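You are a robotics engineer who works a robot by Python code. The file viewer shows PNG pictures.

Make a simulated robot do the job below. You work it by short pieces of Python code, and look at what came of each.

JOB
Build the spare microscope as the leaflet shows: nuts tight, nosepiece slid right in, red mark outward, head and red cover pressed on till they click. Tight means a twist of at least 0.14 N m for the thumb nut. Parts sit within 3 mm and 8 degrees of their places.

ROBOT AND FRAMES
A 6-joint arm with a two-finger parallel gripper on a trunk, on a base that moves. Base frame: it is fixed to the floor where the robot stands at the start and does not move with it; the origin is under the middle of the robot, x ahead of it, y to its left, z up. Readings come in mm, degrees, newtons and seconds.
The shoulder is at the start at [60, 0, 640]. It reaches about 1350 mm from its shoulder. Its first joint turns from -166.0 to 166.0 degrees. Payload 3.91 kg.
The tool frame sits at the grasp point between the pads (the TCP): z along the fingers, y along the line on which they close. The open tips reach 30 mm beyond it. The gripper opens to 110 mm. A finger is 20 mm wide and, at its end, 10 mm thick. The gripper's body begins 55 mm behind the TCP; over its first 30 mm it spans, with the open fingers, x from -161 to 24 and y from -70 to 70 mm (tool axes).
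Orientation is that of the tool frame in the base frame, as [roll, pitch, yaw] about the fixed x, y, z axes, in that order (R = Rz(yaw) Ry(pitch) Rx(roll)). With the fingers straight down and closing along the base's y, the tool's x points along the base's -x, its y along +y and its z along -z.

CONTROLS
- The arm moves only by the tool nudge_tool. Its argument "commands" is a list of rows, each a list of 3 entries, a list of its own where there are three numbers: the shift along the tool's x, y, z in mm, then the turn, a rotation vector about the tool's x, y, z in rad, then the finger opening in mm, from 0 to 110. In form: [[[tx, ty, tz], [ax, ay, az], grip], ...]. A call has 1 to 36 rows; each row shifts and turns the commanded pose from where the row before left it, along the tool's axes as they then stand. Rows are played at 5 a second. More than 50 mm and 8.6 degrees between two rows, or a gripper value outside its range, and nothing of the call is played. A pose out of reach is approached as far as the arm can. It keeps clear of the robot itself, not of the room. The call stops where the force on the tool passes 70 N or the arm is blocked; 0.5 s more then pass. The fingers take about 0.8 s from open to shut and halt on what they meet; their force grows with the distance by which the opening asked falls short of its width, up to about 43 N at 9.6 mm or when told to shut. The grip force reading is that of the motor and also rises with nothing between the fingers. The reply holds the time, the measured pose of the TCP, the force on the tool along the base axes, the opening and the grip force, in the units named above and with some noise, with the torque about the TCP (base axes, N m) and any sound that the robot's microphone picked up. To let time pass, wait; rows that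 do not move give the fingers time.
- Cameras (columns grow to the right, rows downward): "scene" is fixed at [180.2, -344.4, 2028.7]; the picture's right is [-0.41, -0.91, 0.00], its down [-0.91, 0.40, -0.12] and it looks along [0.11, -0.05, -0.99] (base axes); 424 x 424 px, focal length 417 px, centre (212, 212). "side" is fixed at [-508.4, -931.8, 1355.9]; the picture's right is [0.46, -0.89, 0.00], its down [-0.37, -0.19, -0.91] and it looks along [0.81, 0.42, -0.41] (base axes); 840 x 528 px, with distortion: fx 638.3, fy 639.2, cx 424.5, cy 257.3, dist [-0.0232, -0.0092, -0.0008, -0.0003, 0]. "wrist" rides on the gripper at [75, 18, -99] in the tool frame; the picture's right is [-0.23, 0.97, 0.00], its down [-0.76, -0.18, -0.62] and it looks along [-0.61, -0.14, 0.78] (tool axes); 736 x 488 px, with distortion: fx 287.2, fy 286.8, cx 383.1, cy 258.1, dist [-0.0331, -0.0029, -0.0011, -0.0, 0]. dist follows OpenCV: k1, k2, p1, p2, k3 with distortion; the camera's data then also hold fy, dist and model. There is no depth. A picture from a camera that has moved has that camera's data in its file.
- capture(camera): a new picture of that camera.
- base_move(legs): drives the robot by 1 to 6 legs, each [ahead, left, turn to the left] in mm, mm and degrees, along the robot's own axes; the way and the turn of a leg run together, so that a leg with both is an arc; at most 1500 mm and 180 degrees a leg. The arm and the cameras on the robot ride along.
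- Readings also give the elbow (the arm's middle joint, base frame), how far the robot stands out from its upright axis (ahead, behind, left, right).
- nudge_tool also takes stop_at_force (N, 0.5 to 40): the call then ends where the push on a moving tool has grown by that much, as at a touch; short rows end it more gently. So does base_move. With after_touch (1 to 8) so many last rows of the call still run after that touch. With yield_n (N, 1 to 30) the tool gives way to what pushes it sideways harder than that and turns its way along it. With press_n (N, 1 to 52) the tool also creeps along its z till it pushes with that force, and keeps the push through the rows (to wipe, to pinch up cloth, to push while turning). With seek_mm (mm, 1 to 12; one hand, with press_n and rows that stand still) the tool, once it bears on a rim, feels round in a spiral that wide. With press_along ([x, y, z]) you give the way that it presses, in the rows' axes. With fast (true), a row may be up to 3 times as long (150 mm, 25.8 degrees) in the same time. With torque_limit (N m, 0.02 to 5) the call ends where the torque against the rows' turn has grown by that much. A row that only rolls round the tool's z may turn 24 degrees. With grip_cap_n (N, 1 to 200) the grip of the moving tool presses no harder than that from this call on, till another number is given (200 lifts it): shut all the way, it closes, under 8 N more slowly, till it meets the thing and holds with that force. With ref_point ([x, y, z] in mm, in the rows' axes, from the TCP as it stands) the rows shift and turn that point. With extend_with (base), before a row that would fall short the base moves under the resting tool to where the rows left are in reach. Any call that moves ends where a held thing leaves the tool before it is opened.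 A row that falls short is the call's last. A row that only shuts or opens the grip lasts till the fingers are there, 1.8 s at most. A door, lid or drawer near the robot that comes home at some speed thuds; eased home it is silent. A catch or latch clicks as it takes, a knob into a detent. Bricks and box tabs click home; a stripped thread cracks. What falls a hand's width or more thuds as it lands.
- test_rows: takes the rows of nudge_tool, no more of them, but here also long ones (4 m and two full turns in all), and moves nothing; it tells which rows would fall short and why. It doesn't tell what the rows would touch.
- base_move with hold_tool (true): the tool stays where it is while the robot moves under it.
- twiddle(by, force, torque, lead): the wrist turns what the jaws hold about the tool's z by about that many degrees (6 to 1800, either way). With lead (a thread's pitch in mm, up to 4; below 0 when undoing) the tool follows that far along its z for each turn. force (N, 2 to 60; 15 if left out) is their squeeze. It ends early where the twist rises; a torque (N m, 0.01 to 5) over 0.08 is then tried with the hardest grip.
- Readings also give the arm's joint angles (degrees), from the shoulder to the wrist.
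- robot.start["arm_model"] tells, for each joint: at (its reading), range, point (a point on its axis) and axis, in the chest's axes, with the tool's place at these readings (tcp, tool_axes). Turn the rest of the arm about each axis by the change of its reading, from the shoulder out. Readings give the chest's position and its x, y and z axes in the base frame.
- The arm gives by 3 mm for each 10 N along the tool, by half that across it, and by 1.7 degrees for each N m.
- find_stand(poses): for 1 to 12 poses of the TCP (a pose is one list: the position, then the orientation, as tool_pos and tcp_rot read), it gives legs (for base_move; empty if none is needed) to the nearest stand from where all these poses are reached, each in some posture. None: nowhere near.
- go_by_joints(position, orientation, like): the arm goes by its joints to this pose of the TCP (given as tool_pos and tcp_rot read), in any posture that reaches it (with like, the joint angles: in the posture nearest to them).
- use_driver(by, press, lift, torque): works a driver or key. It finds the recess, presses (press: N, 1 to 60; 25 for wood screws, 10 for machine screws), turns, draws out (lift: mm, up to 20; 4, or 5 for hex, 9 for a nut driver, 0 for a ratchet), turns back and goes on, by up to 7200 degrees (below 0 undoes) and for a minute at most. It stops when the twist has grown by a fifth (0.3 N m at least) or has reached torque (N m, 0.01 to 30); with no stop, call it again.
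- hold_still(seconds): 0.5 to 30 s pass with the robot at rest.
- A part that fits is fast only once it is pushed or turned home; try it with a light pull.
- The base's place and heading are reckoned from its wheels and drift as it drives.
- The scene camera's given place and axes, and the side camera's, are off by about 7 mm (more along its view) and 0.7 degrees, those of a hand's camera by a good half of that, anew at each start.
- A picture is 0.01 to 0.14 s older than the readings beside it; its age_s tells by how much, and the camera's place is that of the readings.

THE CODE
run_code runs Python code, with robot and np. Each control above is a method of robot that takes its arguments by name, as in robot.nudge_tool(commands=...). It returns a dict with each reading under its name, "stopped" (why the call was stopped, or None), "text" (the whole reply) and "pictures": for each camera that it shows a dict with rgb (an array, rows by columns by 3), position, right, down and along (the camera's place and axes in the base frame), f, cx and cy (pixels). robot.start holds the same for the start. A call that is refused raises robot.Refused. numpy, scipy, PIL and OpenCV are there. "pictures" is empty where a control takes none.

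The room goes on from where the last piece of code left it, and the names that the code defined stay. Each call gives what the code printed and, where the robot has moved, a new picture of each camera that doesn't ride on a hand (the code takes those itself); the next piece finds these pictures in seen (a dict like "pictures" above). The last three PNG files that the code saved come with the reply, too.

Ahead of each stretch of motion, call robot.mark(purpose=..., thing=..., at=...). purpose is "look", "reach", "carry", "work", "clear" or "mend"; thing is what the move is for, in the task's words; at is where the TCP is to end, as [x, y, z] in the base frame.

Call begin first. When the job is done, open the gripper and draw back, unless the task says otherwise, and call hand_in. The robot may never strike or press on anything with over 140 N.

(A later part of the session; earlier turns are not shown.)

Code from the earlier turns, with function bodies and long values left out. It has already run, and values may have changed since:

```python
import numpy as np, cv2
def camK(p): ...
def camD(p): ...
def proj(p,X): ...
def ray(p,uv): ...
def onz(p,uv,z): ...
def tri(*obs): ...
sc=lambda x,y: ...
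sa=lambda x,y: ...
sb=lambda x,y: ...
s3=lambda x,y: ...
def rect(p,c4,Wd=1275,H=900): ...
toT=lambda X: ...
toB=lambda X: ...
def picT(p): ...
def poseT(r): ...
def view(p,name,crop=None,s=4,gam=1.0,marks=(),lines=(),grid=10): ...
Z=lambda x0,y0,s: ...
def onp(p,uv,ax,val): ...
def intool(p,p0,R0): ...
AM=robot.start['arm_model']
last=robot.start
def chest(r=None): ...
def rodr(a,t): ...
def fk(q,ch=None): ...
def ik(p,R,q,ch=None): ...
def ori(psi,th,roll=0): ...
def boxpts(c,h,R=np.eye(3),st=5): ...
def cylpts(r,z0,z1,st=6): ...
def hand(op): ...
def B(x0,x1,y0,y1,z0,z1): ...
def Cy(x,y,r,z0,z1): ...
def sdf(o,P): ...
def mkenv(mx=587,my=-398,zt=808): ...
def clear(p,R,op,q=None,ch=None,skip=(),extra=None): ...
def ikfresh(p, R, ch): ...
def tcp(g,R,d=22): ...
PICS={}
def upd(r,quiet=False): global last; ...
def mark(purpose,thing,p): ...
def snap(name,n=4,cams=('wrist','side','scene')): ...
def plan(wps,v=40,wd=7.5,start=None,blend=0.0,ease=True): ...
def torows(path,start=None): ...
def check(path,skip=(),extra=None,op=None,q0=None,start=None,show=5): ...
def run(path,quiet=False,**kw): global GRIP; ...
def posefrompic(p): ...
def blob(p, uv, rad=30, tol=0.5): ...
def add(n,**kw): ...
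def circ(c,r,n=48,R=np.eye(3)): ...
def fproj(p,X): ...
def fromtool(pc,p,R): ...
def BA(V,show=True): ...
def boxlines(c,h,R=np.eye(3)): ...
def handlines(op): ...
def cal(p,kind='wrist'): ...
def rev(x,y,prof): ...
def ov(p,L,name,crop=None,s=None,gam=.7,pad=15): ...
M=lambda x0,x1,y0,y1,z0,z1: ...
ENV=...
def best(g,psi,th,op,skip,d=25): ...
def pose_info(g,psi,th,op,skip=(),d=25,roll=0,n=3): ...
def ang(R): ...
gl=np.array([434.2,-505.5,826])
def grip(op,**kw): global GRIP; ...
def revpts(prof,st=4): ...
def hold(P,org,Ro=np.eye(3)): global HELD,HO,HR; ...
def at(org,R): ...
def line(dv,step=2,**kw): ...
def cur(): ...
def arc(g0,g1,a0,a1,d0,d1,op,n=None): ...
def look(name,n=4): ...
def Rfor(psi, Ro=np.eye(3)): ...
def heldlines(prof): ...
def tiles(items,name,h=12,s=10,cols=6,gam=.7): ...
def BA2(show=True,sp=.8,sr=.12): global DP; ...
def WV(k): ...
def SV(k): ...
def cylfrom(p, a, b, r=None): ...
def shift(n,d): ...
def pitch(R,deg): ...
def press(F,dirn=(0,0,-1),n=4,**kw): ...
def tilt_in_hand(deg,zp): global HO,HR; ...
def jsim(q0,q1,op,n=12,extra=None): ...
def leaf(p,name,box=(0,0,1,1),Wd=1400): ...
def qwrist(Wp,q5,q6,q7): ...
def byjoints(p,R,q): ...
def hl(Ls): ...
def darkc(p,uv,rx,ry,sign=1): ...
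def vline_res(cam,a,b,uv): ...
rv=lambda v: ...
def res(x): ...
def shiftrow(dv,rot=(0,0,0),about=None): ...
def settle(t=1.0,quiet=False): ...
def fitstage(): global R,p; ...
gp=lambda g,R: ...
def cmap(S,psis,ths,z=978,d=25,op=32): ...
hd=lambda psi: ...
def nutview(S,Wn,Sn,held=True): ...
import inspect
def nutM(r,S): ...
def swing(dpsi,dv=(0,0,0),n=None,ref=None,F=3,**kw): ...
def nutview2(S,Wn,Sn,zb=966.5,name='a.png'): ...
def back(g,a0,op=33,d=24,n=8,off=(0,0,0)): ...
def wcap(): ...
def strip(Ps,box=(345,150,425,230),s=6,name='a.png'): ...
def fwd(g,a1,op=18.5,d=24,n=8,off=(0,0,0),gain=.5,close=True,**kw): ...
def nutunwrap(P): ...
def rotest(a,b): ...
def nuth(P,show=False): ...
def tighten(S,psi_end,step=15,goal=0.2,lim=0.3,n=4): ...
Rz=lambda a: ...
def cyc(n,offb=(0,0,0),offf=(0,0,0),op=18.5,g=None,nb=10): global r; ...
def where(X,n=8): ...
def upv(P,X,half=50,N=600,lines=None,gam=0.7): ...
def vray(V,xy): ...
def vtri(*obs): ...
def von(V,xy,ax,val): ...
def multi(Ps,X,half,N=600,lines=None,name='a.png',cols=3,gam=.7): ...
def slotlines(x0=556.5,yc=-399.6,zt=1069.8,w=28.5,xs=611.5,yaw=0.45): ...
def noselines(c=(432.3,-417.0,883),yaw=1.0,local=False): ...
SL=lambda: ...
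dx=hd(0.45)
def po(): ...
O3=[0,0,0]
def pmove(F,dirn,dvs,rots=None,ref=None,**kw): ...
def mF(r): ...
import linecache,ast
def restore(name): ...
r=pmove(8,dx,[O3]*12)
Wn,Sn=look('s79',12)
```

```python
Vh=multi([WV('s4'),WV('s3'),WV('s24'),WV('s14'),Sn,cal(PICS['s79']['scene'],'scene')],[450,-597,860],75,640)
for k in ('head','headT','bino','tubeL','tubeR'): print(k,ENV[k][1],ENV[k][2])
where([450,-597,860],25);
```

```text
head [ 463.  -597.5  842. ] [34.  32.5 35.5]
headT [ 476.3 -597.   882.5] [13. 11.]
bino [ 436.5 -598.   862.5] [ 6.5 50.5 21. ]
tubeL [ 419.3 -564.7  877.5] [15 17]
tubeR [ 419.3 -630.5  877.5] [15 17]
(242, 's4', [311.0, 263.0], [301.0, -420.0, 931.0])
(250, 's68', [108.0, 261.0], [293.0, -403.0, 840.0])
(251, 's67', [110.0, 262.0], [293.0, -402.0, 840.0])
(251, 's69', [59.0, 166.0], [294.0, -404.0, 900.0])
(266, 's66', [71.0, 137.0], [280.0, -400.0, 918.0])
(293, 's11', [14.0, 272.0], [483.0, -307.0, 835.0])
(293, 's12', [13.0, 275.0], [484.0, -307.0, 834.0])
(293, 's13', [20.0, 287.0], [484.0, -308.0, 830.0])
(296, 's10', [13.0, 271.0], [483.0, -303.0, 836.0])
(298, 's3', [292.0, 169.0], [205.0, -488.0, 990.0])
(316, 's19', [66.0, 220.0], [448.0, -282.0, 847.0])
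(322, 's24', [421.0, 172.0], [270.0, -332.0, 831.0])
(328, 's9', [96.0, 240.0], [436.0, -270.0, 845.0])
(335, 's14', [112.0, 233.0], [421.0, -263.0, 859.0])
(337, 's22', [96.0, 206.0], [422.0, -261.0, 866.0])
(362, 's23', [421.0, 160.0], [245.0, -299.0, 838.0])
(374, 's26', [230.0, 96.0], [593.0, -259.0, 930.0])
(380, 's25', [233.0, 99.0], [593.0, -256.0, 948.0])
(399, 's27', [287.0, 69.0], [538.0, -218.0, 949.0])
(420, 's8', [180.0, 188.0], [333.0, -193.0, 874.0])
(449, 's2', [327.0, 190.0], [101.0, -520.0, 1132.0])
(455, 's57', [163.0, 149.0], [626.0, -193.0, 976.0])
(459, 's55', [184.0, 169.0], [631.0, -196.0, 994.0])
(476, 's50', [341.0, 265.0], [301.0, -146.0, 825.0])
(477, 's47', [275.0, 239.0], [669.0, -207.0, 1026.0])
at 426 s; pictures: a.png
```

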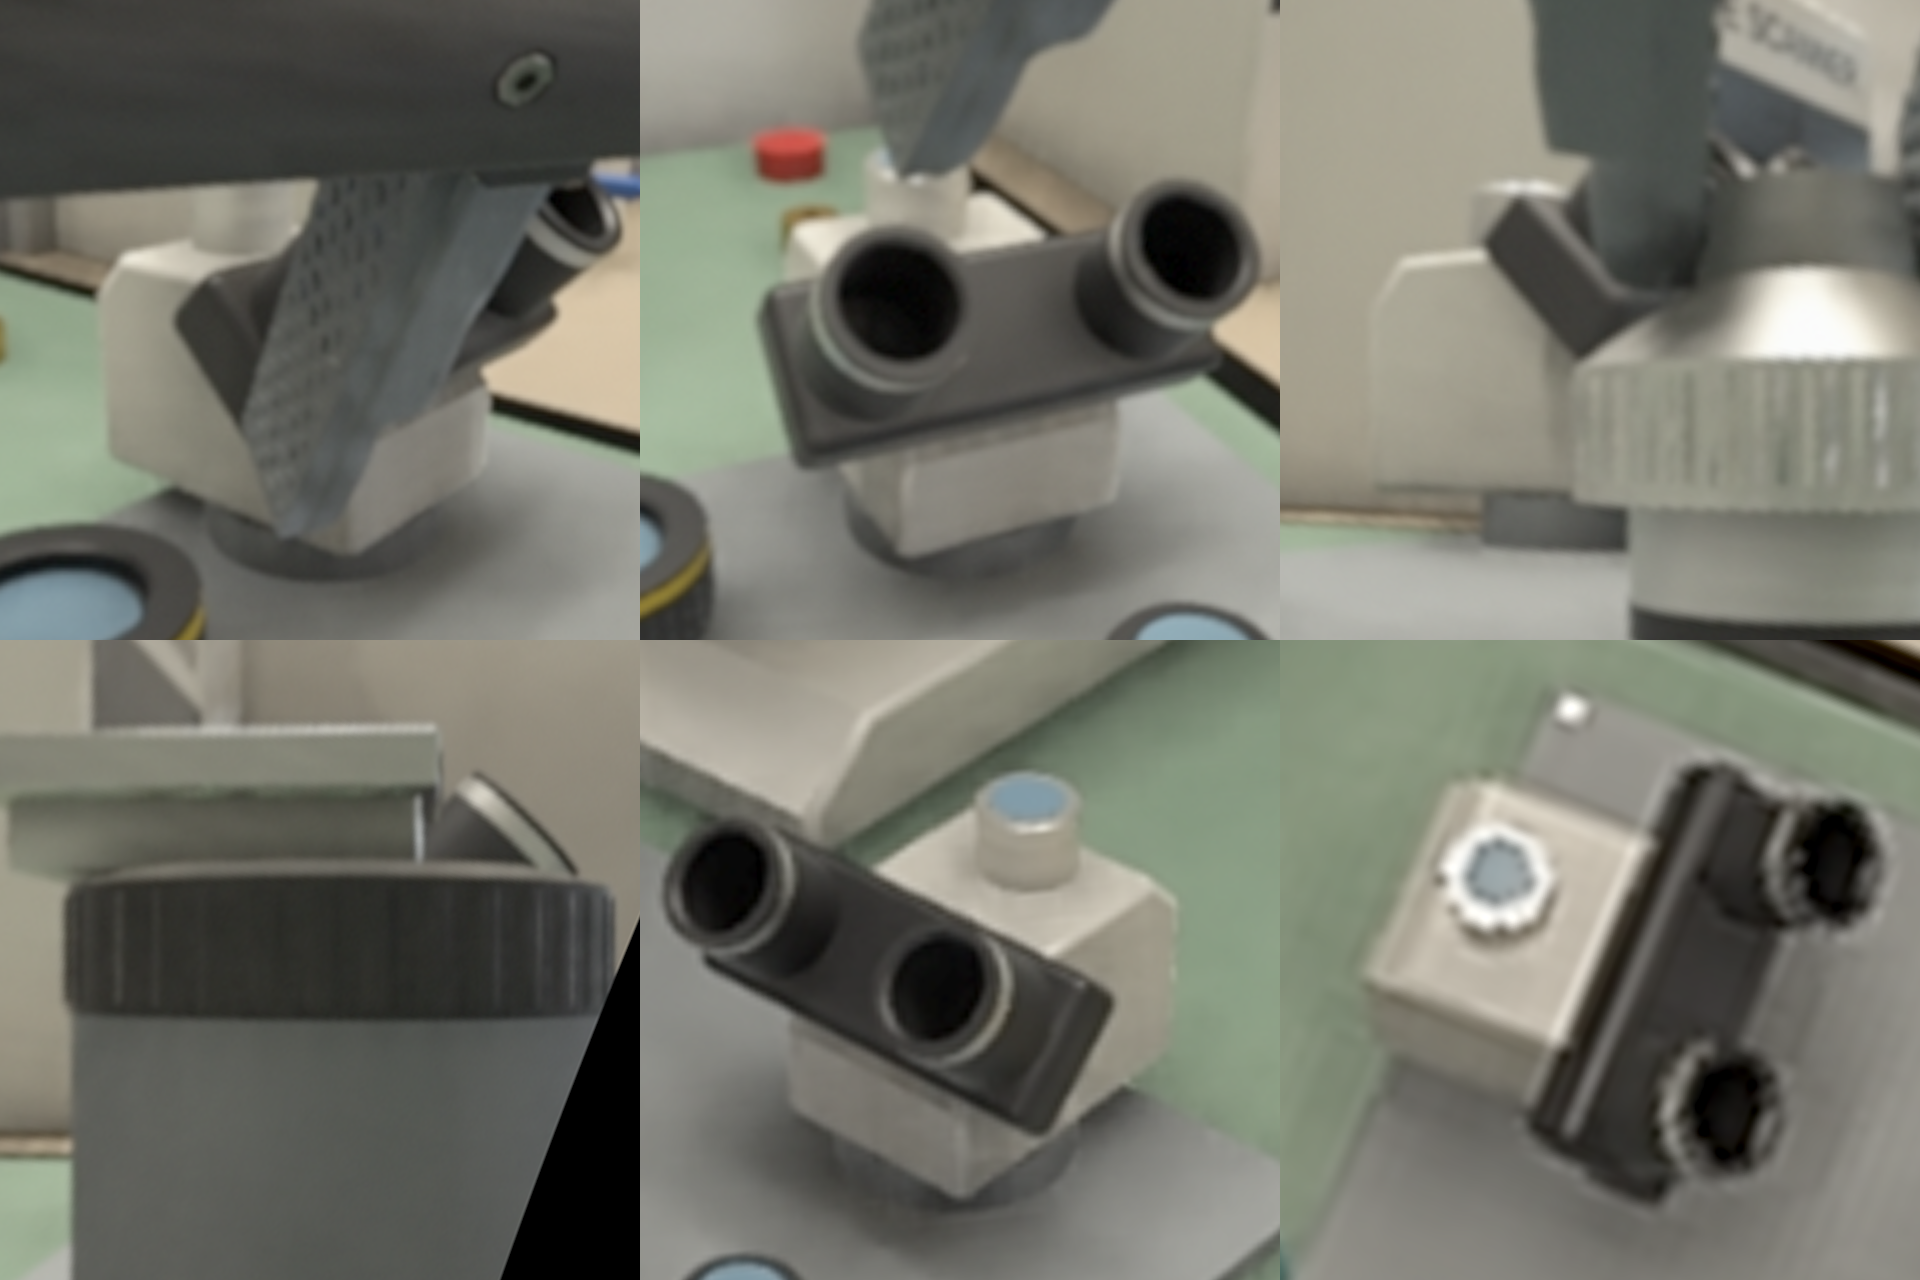

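```python
Vh=multi([WV('s67'),WV('s69'),WV('s66'),WV('s19'),Sn,WV('s26')],[450,-597,860],70,640)
kl=where([560,-40,930],12)
```

```text
(164, 's40', [106.0, 306.0], [428.0, -135.0, 954.0])
(292, 's28', [393.0, 242.0], [272.0, -74.0, 968.0])
(389, 's7', [604.0, 239.0], [197.0, -36.0, 791.0])
(394, 's18', [601.0, 225.0], [200.0, -37.0, 769.0])
(555, 's65', [536.0, 145.0], [591.0, -592.0, 977.0])
(571, 's62', [452.0, 215.0], [642.0, -597.0, 1026.0])
(571, 's63', [452.0, 218.0], [642.0, -598.0, 1020.0])
(575, 's61', [452.0, 214.0], [643.0, -600.0, 1030.0])
(694, 's2', [654.0, 223.0], [101.0, -520.0, 1132.0])
at 426 s; pictures: a.png
```

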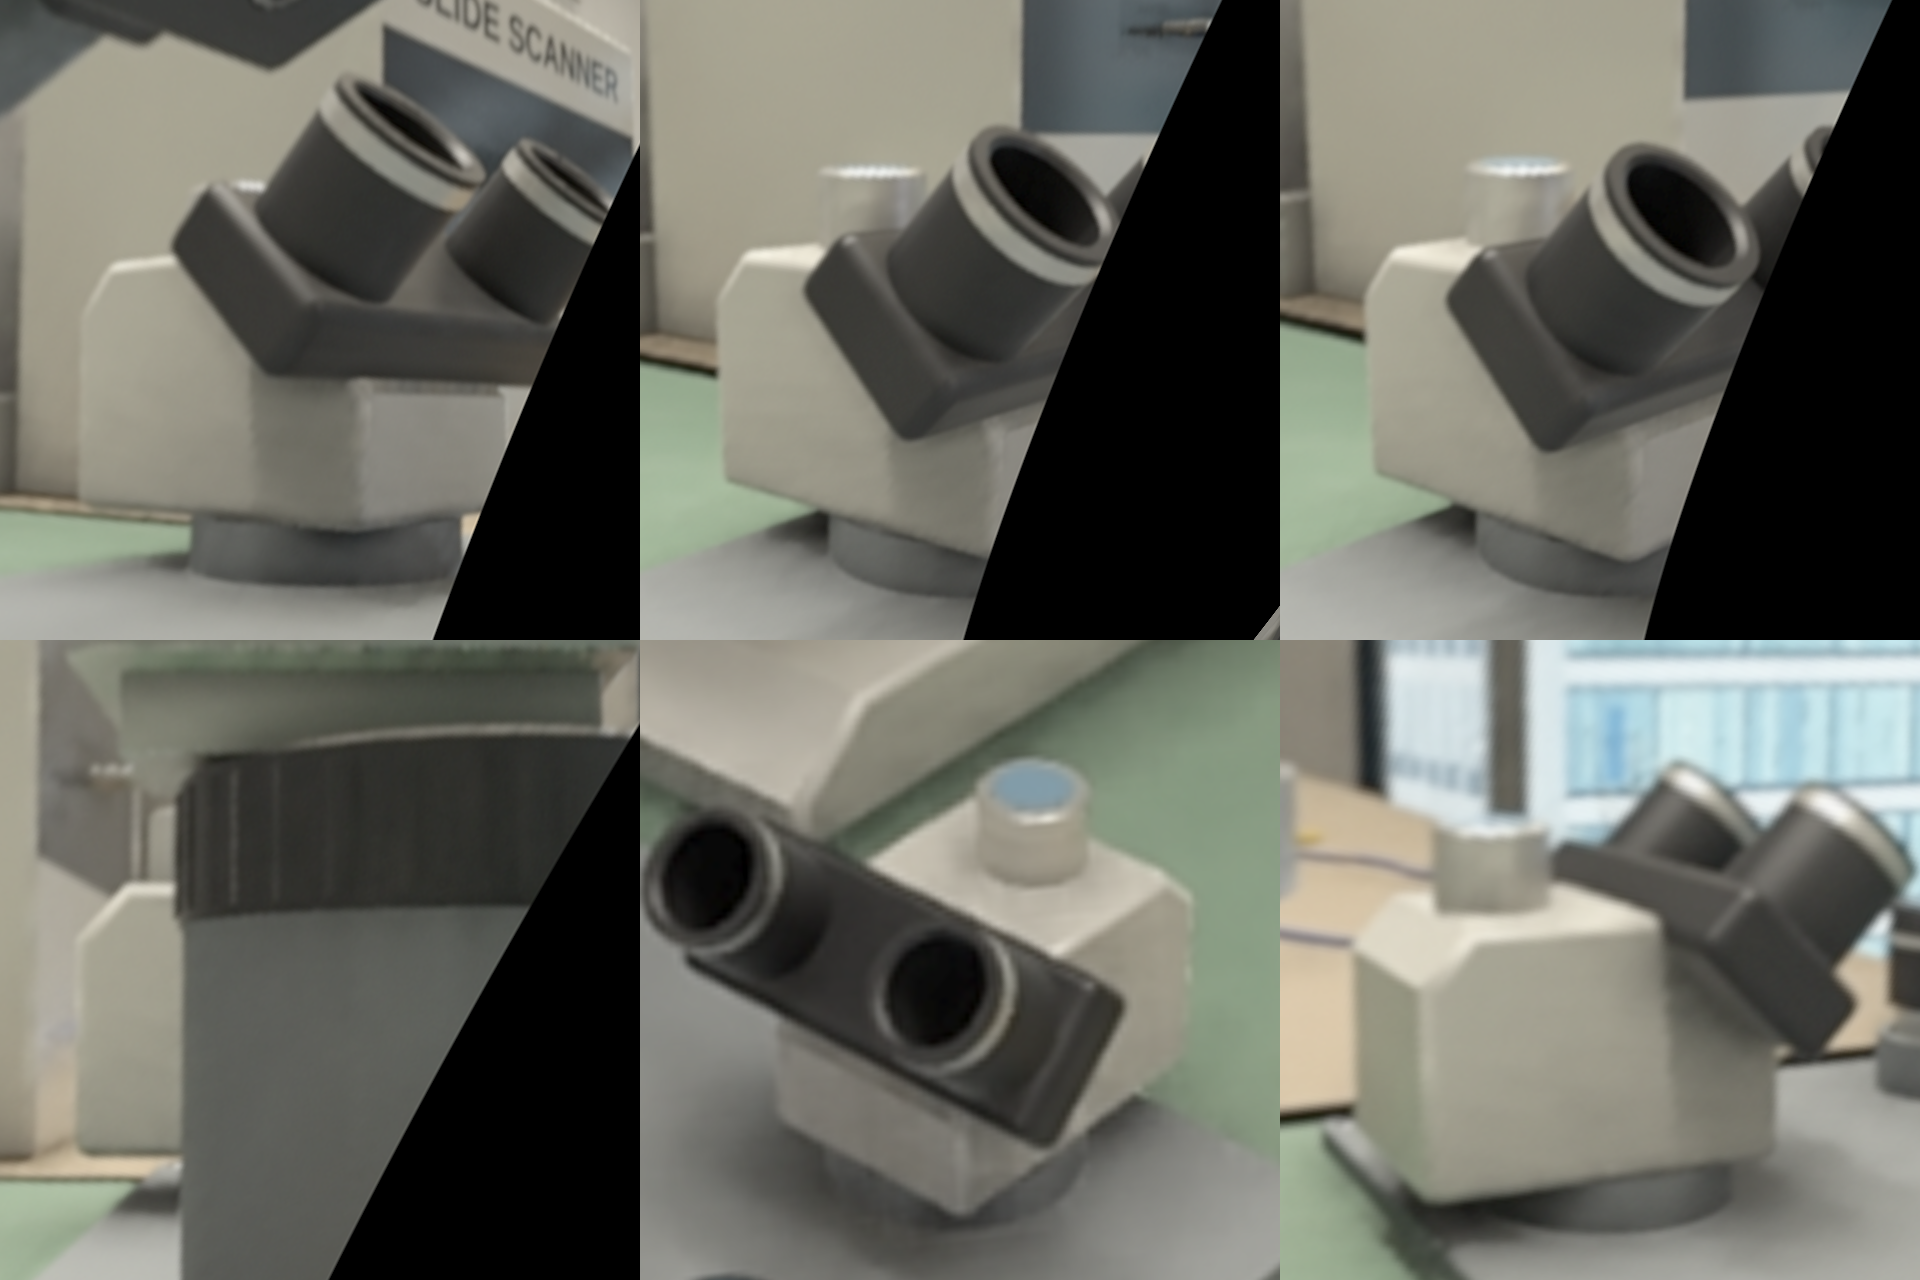

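```python
T_=lambda **k:vtri(*[(Vh[int(a[1])],b) for a,b in k.items()])
print('rbl',T_(v0=(80,507),v2=(94,470),v5=(150,565),v3=(77,514)))
print('fbl',T_(v0=(360,531),v2=(350,562),v5=(494,515),v4=(139,472)))
print('ctl',T_(v0=(113,264),v2=(115,252),v5=(188,305),v3=(128,245)))
print('cbl',T_(v0=(83,315),v2=(86,298),v5=(140,348),v3=(77,299)))
print('fbr',T_(v0=(505,510),v4=(323,577)))
print('rbr',von(Vh[4],(547,415),2,819))
print('ring',T_(v0=(325.5,562),v5=(335,556),v4=(314,520)))
print('port',T_(v1=(232,171),v2=(239,165),v4=(391,146),v5=(211,184)))
print('tubeL',T_(v0=(410,128),v1=(405,193),v2=(402,211),v4=(68,235)))
print('tubeR',von(Vh[4],(300,352),2,888))
for n,a,b,c_ in (('top',(218,178),(208,248),(470,250)),('rear',(171,246),(165,297),(430,302)),('bot',(270,378),(270,454),(530,420)),('front',(312,306),(312,400),(577,365))): print(n,T_(v0=a,v2=b,v5=c_))
RL=[circ([586.5,-398.5,1112],30),circ([586.5,-398.5,1100],30),circ([586.5,-398.5,1112],23)]
Vr=multi([WV('s39'),WV('s71'),SV('s69'),cal(PICS['s69']['scene'],'scene')],[586.5,-398.5,1105],45,700,lines=RL,cols=2)
_=multi([WV('s28')],[560,-40,900],150,1400,name='b.png',gam=1)
```

```text
rbl (array([ 498.16, -571.04,  819.45]), [0.94, 1.56, 1.17, 0.53])
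fbl (array([ 419.88, -570.24,  819.87]), [1.78, 0.91, 0.62, 1.74])
ctl (array([ 488.6 , -571.5 ,  872.76]), [0.18, 1.37, 2.53, 1.24])
cbl (array([ 498.7 , -571.47,  862.42]), [0.52, 0.22, 0.01, 0.65])
fbr (array([ 420.25, -623.81,  819.05]), [0.71, 0.71])
rbr [ 499.77 -622.82  819.  ]
ring (array([ 447.38, -596.61,  806.54]), [1.4, 1.27, 0.97])
port (array([ 474.74, -596.4 ,  891.89]), [0.3, 1.03, 0.88, 1.03])
tubeL (array([ 405.13, -565.77,  890.33]), [1.06, 0.79, 0.66, 0.65])
tubeR [ 408.41 -628.05  888.  ]
top (array([ 437.32, -551.43,  882.  ]), [0.46, 0.74, 1.15])
rear (array([ 447.24, -549.65,  871.58]), [0.99, 1.07, 0.37])
bot (array([ 423.34, -551.36,  845.87]), [0.67, 1.09, 0.63])
front (array([ 413.17, -550.7 ,  857.44]), [0.81, 1.78, 1.49])
at 426 s; pictures: a.png, b.png
```

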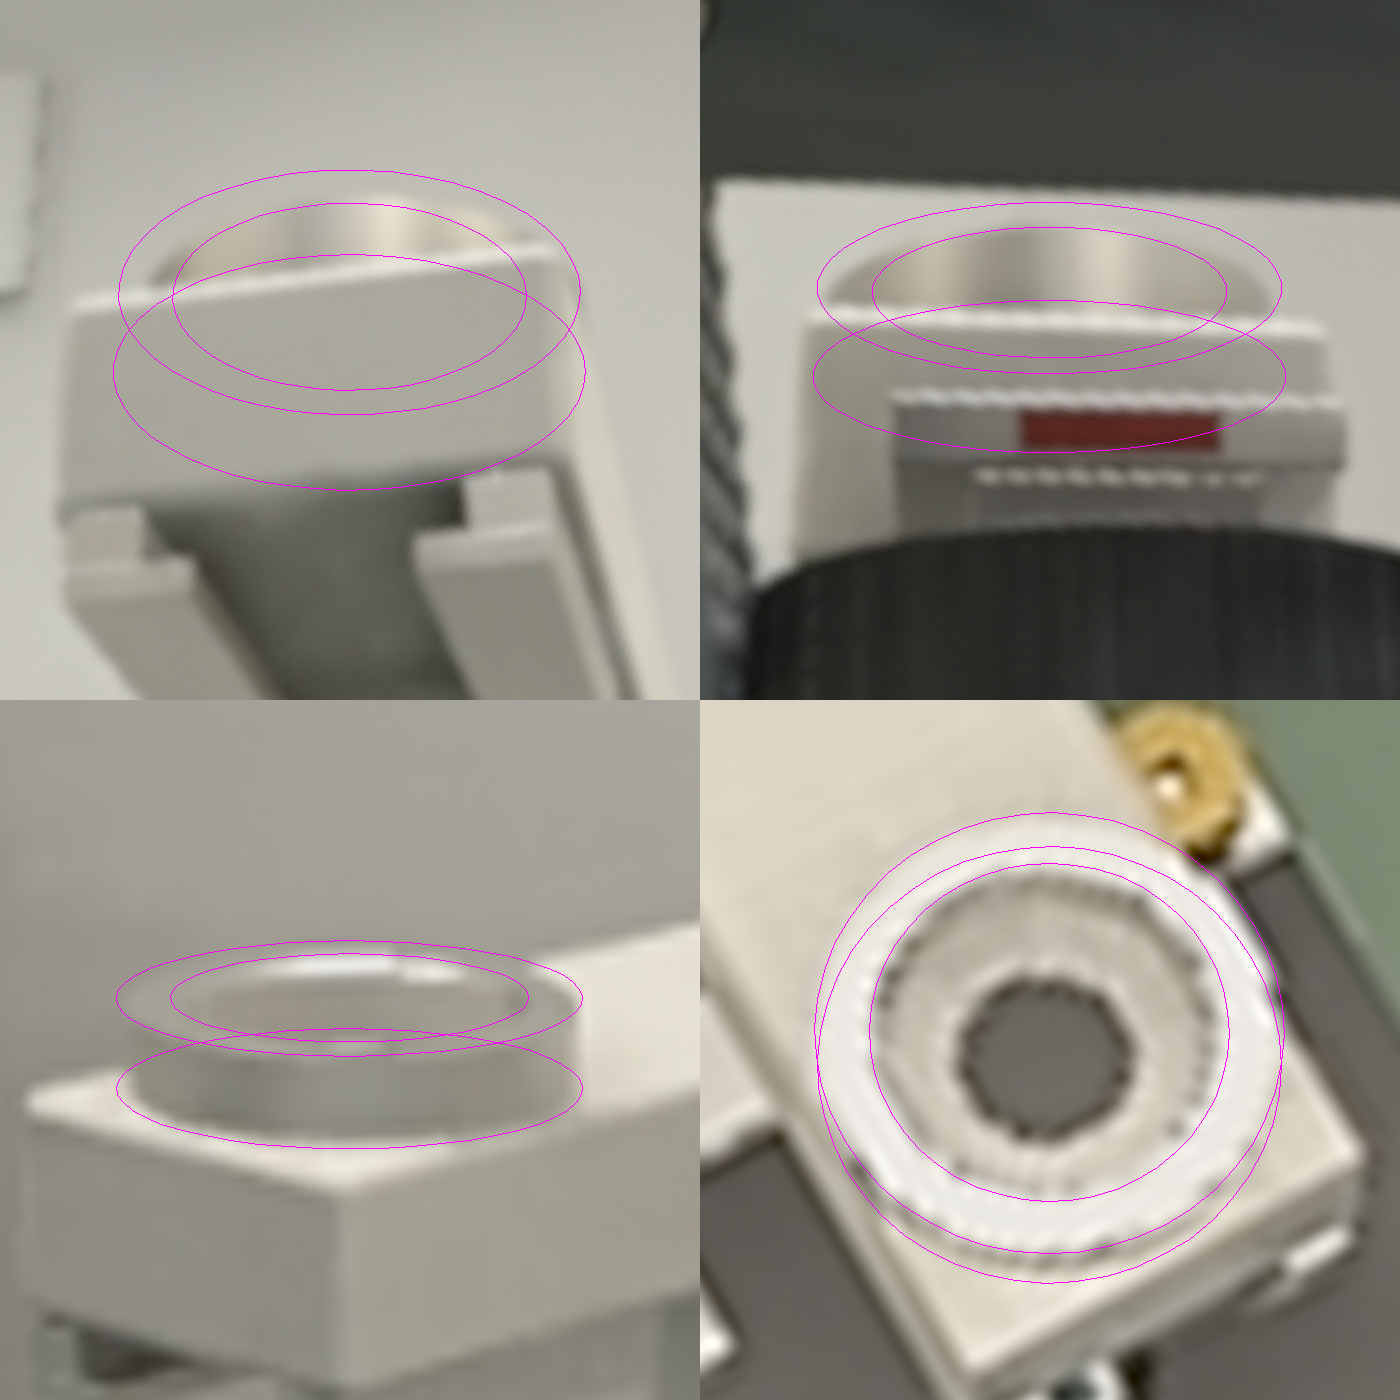

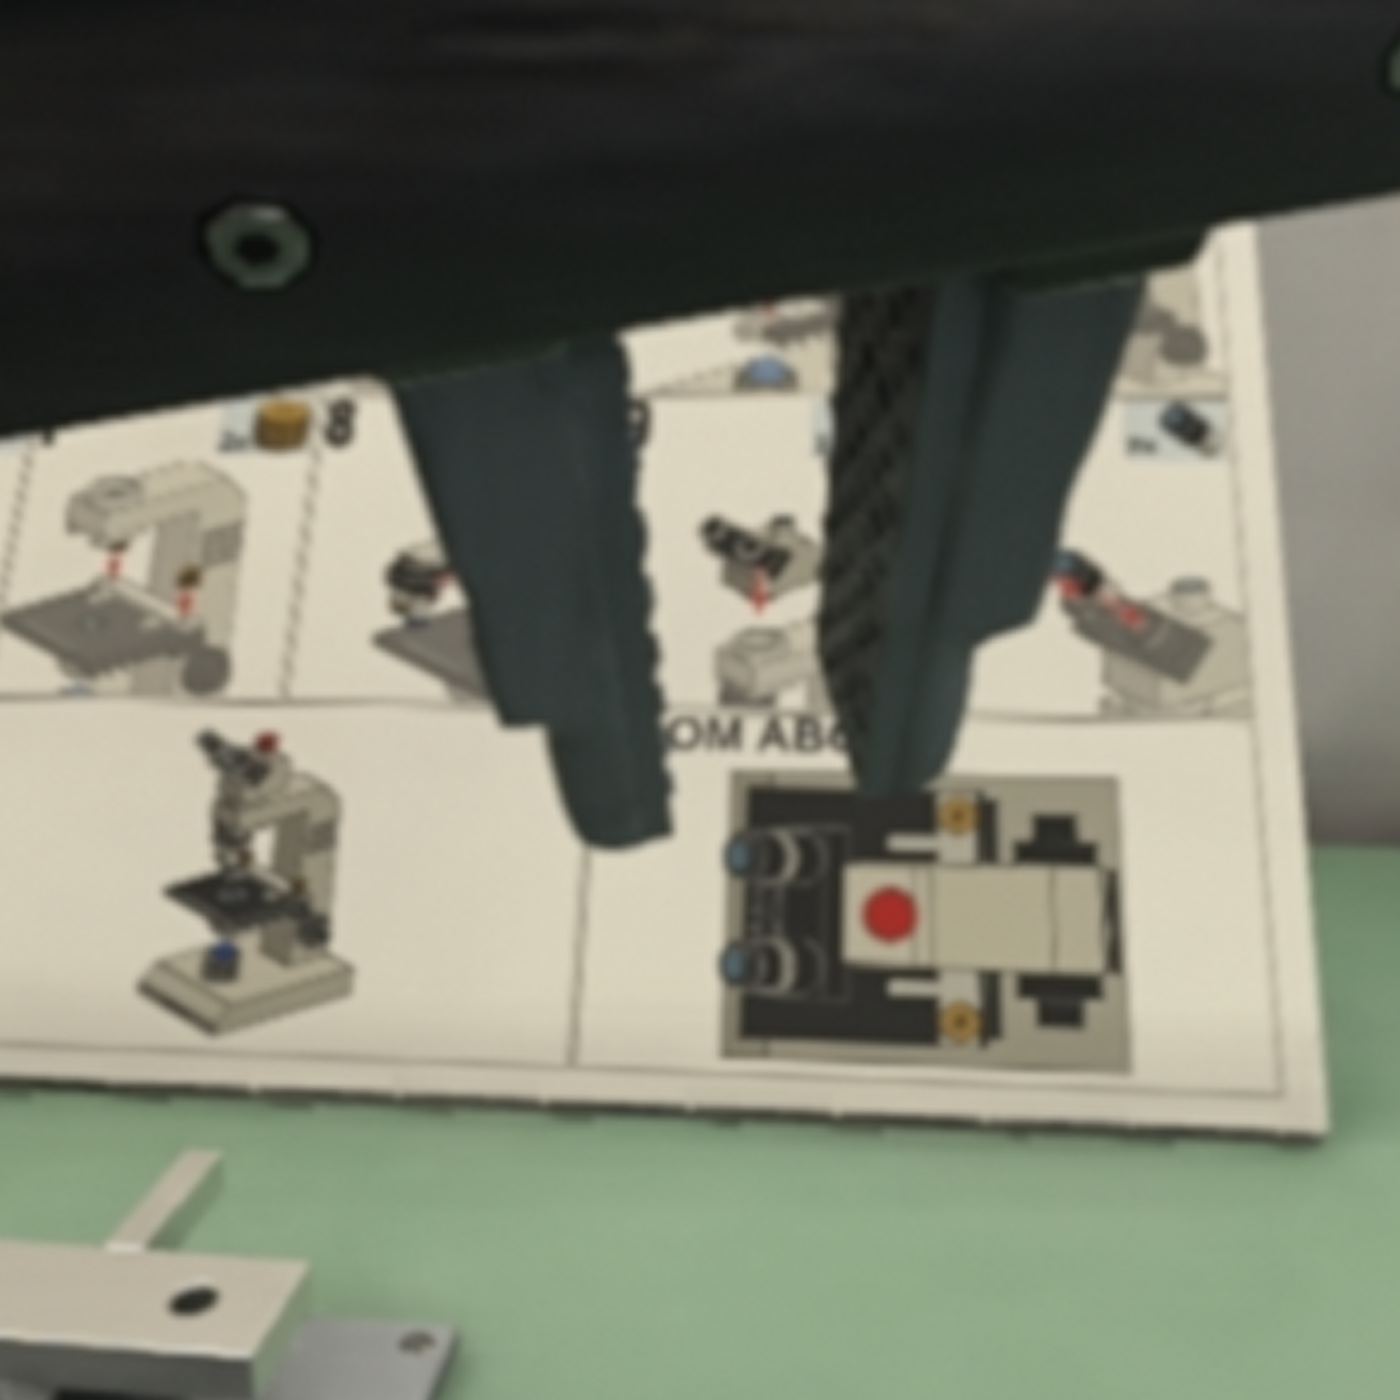

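```python
def tubec(c,ax,r,n=33):
    ax=np.array(ax,float);ax/=np.linalg.norm(ax);u=np.cross(ax,[0,1,0]);u/=np.linalg.norm(u);v=np.cross(ax,u);t=np.linspace(0,2*np.pi,n)
    return np.array(c,float)+r*(np.cos(t)[:,None]*u+np.sin(t)[:,None]*v)
TA=np.array([-1,0,1.])/2**.5
def headlines(c=(447.4,-597,819),yaw=0,local=False):
    pr=np.array([[-27.5,27],[-27.5,0],[51.5,0],[51.5,43.5],[41.5,53.5],[0,53.5]]);bn=np.array([[-10,63.5],[.5,53],[-24.5,27],[-35,38],[-10,63.5]])
    L=[np.c_[q[:,0],np.full(len(q),s*w),q[:,1]] for q,w in ((pr,27),(bn,47)) for s in (1,-1)]
    L+=[np.array([[x,-27,z],[x,27,z]]) for x,z in pr[1:5]]
    L+=[circ([27.3,0,73],12),circ([27.3,0,53.5],12),circ([0,0,-10],20)]
    for s in (1,-1): L+=[tubec([-41.5,31.3*s,70.5],TA,15),tubec([-41.5,31.3*s,70.5],TA,11.7)]
    return L if local else [l@rv([0,0,yaw]).T+c for l in L]
Vh=multi([WV('s67'),WV('s3'),WV('s66'),cal(PICS['s79']['scene'],'scene'),Sn,WV('s26')],[450,-597,860],70,640,lines=headlines())
I3=np.eye(3)
def headenv(c,yaw=0):
    Q=rv([0,0,yaw]);c=np.array(c,float);Rt=Q@rv([0,-45,0])
    ENV['head']=('b',c+Q@[12,0,26.7],np.array([39.5,27,26.7]),Q);ENV['headT']=('c',c+Q@[27.3,0,63],np.array([12,10.]),Q)
    ENV['bino']=('b',c+Q@[-17.2,0,45.4],np.array([18,47,7.5]),Rt)
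    for n,s in (('tubeL',1),('tubeR',-1)): ENV[n]=('c',c+Q@(np.array([-41.5,31.3*s,70.5])-TA*14),np.array([15,14.]),Rt)
print(ENV['head'][0],ENV['tubeL'][3],rv([0,-45,0]))
headenv((447.4,-597,819))
ENV['noseS']=Cy(573.3,-398.3,29,995,1056)
for th in (65,70,75,80,85):
    gx=4+22.6/np.tan(np.radians(th))+10/np.sin(np.radians(th))
    print(gx);pose_info(np.array([447.4+gx,-597,849]),0,th,75,skip=('head',),d=20);pose_info(np.array([587+gx,-398.5,1110+30+20]),0.5,th,75,d=20)
```

```text
b [[ 0.71  0.   -0.71]
 [ 0.    1.    0.  ]
 [ 0.71  0.    0.71]] [[ 0.71 -0.   -0.71]
 [ 0.    1.   -0.  ]
 [ 0.71  0.    0.71]]
25.572332263927887
Traceback (most recent call last):
  File "code145", line 24, in <module>
    print(gx);pose_info(np.array([447.4+gx,-597,849]),0,th,75,skip=('head',),d=20);pose_info(np.array([587+gx,-398.5,1110+30+20]),0.5,th,75,d=20)
              ~~~~~~~~~^^^^^^^^^^^^^^^^^^^^^^^^^^^^^^^^^^^^^^^^^^^^^^^^^^^^^^^^^^^
  File "code18", line 3, in pose_info
    R=ori(psi,th,roll);p=tcp(g,R,d);qs=ikfresh(p,R,chest())
                                       ~~~~~~~^^^^^^^^^^^^^
  File "code7", line 79, in ikfresh
    q,e=ik(p,R,[-np.degrees(np.arctan2(W[1],W[0])),0,0,115,q5,q6,q7],ch); q=(q+180)%360-180
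        ~~^^^^^^^^^^^^^^^^^^^^^^^^^^^^^^^^^^^^^^^^^^^^^^^^^^^^^^^^^^^^^^
  File "code7", line 19, in ik
    e=np.r_[p-pp,300*Rot.from_matrix(R@RR.T).as_rotvec()]
                     ~~~~~~~~~~~~~~~^^^^^^^^
ValueError: Expected `matrix` to have shape (3, 3) or (N, 3, 3), got (3,)
at 426 s; pictures: a.png
```

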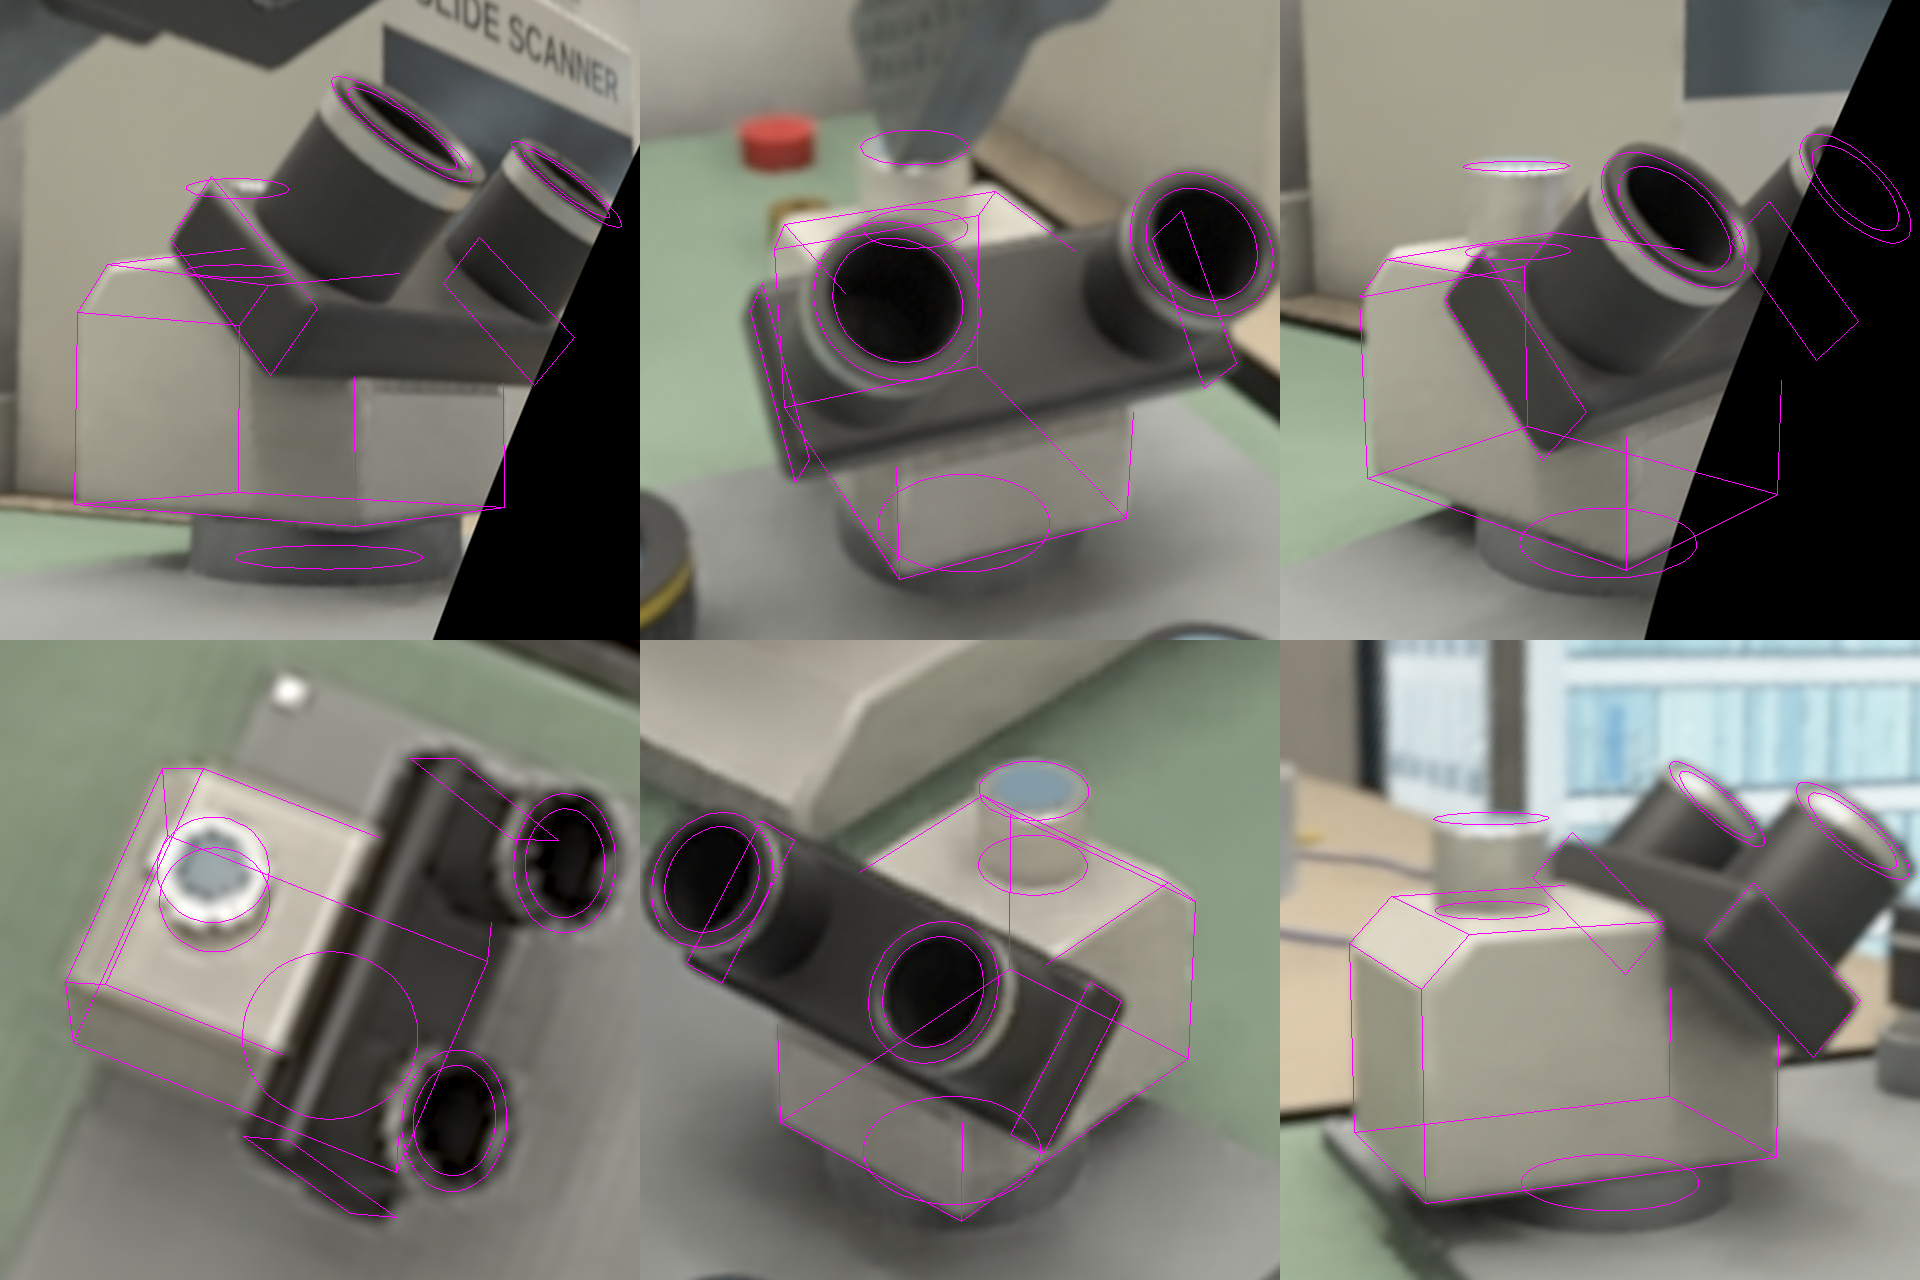

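```python
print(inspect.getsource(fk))
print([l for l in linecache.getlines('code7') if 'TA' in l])
import types
mine={'A0','A1','B0','B1','G1','G2','GP','UT','D','mean','N2','NC','SL','T_','RL','I3','O3','dx','tip','TA','c','F','L','W','o','u','w','a','b','Rz','Rn','Rp','ref','ok','k'}
import dis
for n,f in list(globals().items()):
    if isinstance(f,types.FunctionType) and f.__code__.co_filename.startswith('code'):
        def gl(co):
            s={i.argval for i in dis.get_instructions(co) if i.opname=='LOAD_GLOBAL'}
            for cc in co.co_consts:
                if isinstance(cc,types.CodeType): s|=gl(cc)
            return s
        s=gl(f.__code__)&mine
        if s: print(n,f.__code__.co_filename,s)
```

```text
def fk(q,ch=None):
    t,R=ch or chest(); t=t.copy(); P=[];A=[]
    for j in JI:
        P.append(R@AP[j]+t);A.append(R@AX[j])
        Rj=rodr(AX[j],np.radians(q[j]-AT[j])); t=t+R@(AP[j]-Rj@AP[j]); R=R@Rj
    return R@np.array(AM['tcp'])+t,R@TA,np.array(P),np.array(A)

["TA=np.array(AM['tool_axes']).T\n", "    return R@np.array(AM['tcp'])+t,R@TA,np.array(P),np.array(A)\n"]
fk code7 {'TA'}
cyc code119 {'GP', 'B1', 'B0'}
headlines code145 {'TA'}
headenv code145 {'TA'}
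at 426 s; pictures: none, as the robot has not moved
```

```python
TUBE=np.array([-1,0,1.])/2**.5
for n in ('headlines','headenv'): exec(inspect.getsource(globals()[n]).replace('TA','TUBE'),globals())
TA=np.array(AM['tool_axes']).T
print(fk(np.array(last['joint angles']))[0],cur()[0])
for th in (65,70,75,80,85):
    gx=4+22.6/np.tan(np.radians(th))+10/np.sin(np.radians(th))
    print(gx);pose_info(np.array([447.4+gx,-597,849]),0,th,75,skip=('head',),d=20);pose_info(np.array([587+gx,-398.5,1110+30+20]),0.5,th,75,d=20)
```

```text
[ 553.29 -396.12 1057.96] [ 554.32 -398.4  1057.9 ]
25.572332263927887
0 65 [[56, 2, 111, 18, 46, -42], [56, 2, 111, -162, -46, 138]] [(1.0, 'fing', 'bino'), (8.4, 'body', 'tubeL'), (8.4, 'body', 'tubeR')]
0.5 65 [[34, 7, 72, 5, 76, -11], [35, 7, 72, -175, -76, 169]] [(36.3, 'fing', 'topring'), (48.3, 'fing', 'over'), (77.1, 'fing', 'rails')]
22.867505019175297
0 70 [[55, 3, 109, 13, 51, -38], [55, 3, 109, -167, -51, 142]] [(1.4, 'fing', 'bino'), (10.0, 'fing', 'tubeL'), (10.0, 'fing', 'tubeR')]
0.5 70 [[34, 9, 69, 4, 82, -10], [34, 9, 69, -176, -82, 170]] [(36.3, 'fing', 'topring'), (48.8, 'fing', 'over'), (203.5, 'fore', 'topring')]
20.408413553044202
0 75 [[55, 5, 107, 9, 55, -35], [55, 5, 107, -171, -55, 145]] [(1.2, 'fing', 'bino'), (11.1, 'fing', 'tubeL'), (11.1, 'fing', 'tubeR')]
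0.5 75 [[34, 11, 66, 3, 88, -10], [34, 11, 66, -177, -88, 170]] [(36.5, 'fing', 'topring'), (49.3, 'fing', 'over'), (55.5, 'copper', 'wall')]
18.13925588286876
0 80 [[54, 6, 105, 6, 60, -32], [54, 6, 105, -174, -60, 148]] [(1.9, 'fing', 'bino'), (12.0, 'fing', 'tubeL'), (12.0, 'fing', 'tubeR')]
0.5 80 [[34, 13, 63, 2, 94, -10], [34, 13, 63, -178, -94, 170]] [(36.9, 'fing', 'topring'), (42.3, 'coplens', 'wall'), (46.6, 'copper', 'wall')]
16.015442171119354
0 85 [[53, 7, 103, 3, 65, -30], [53, 7, 103, -177, -65, 150]] [(1.1, 'fing', 'bino'), (13.0, 'fing', 'tubeL'), (13.0, 'fing', 'tubeR')]
0.5 85 [[34, 15, 60, 1, 100, -9], [34, 15, 60, -179, -100, 171]] [(35.0, 'coplens', 'wall'), (37.5, 'fing', 'topring'), (38.6, 'copper', 'wall')]
at 426 s; pictures: none, as the robot has not moved
```

```python
p,R=cur();HC=np.array([447.4,-597,819]);Rh=ori(0,80);ph=tcp(HC+[20.5,0,22],Rh,20)
W=[(p,R,78)]+plan([(p+[-48,0,0],R,78,22),(np.array([455,-480,1030.]),ori(0,48),78),(ph+[-4,0,58],Rh,78,35)],v=45,blend=.8)
W=[(a,b,78) for a,b,c in W]
check(W,show=8)
mark('reach','head',ph)
r=run(W,grip_cap_n=200)
Wn,Sn=look('s80',8)
Vh=multi([Wn,Sn],[450,-597,860],70,900,lines=headlines(),cols=2)
_=multi([Sn],[580,-398.5,1020],80,1000,lines=noselines((573.3,-398.3,1070.3),.45)+[np.array([[587,-398.3,940],[587,-398.3,1110]])],name='b.png')
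```

```text
rows 13 qmin [ 38. -13. 101.   6.  14. -78.] qmax [ 54.   5. 117.  74.  65. -31.] end [ 54.   5. 101.   6.  65. -31.] maxstep 17.0 
  clear [(9.0, 0, 'fing', 'over'), (9.6, 1, 'fing', 'noseS'), (11.3, 0, 'fing', 'rails'), (16.4, 12, 'fing', 'bino'), (18.1, 11, 'fing', 'headT'), (19.2, 12, 'fing', 'head'), (21.5, 12, 'fing', 'tubeL'), (21.5, 12, 'fing', 'tubeR')]
t 429.6 p [ 461.81 -597.38  917.1 ] psi 1.7 th 80.3 y [0.001, 1.0, 0.005] F [ 0.55  0.47 -0.4 ] M [ 0.   -0.01  0.  ] op 78.0 0.0 q [ 54   4 102   5  66 -31] stop: None
    ["joints allow a turn about the tool's z of: [200.0, -140.0]"]
at 430 s; pictures: scene, side, a.png, b.png
```

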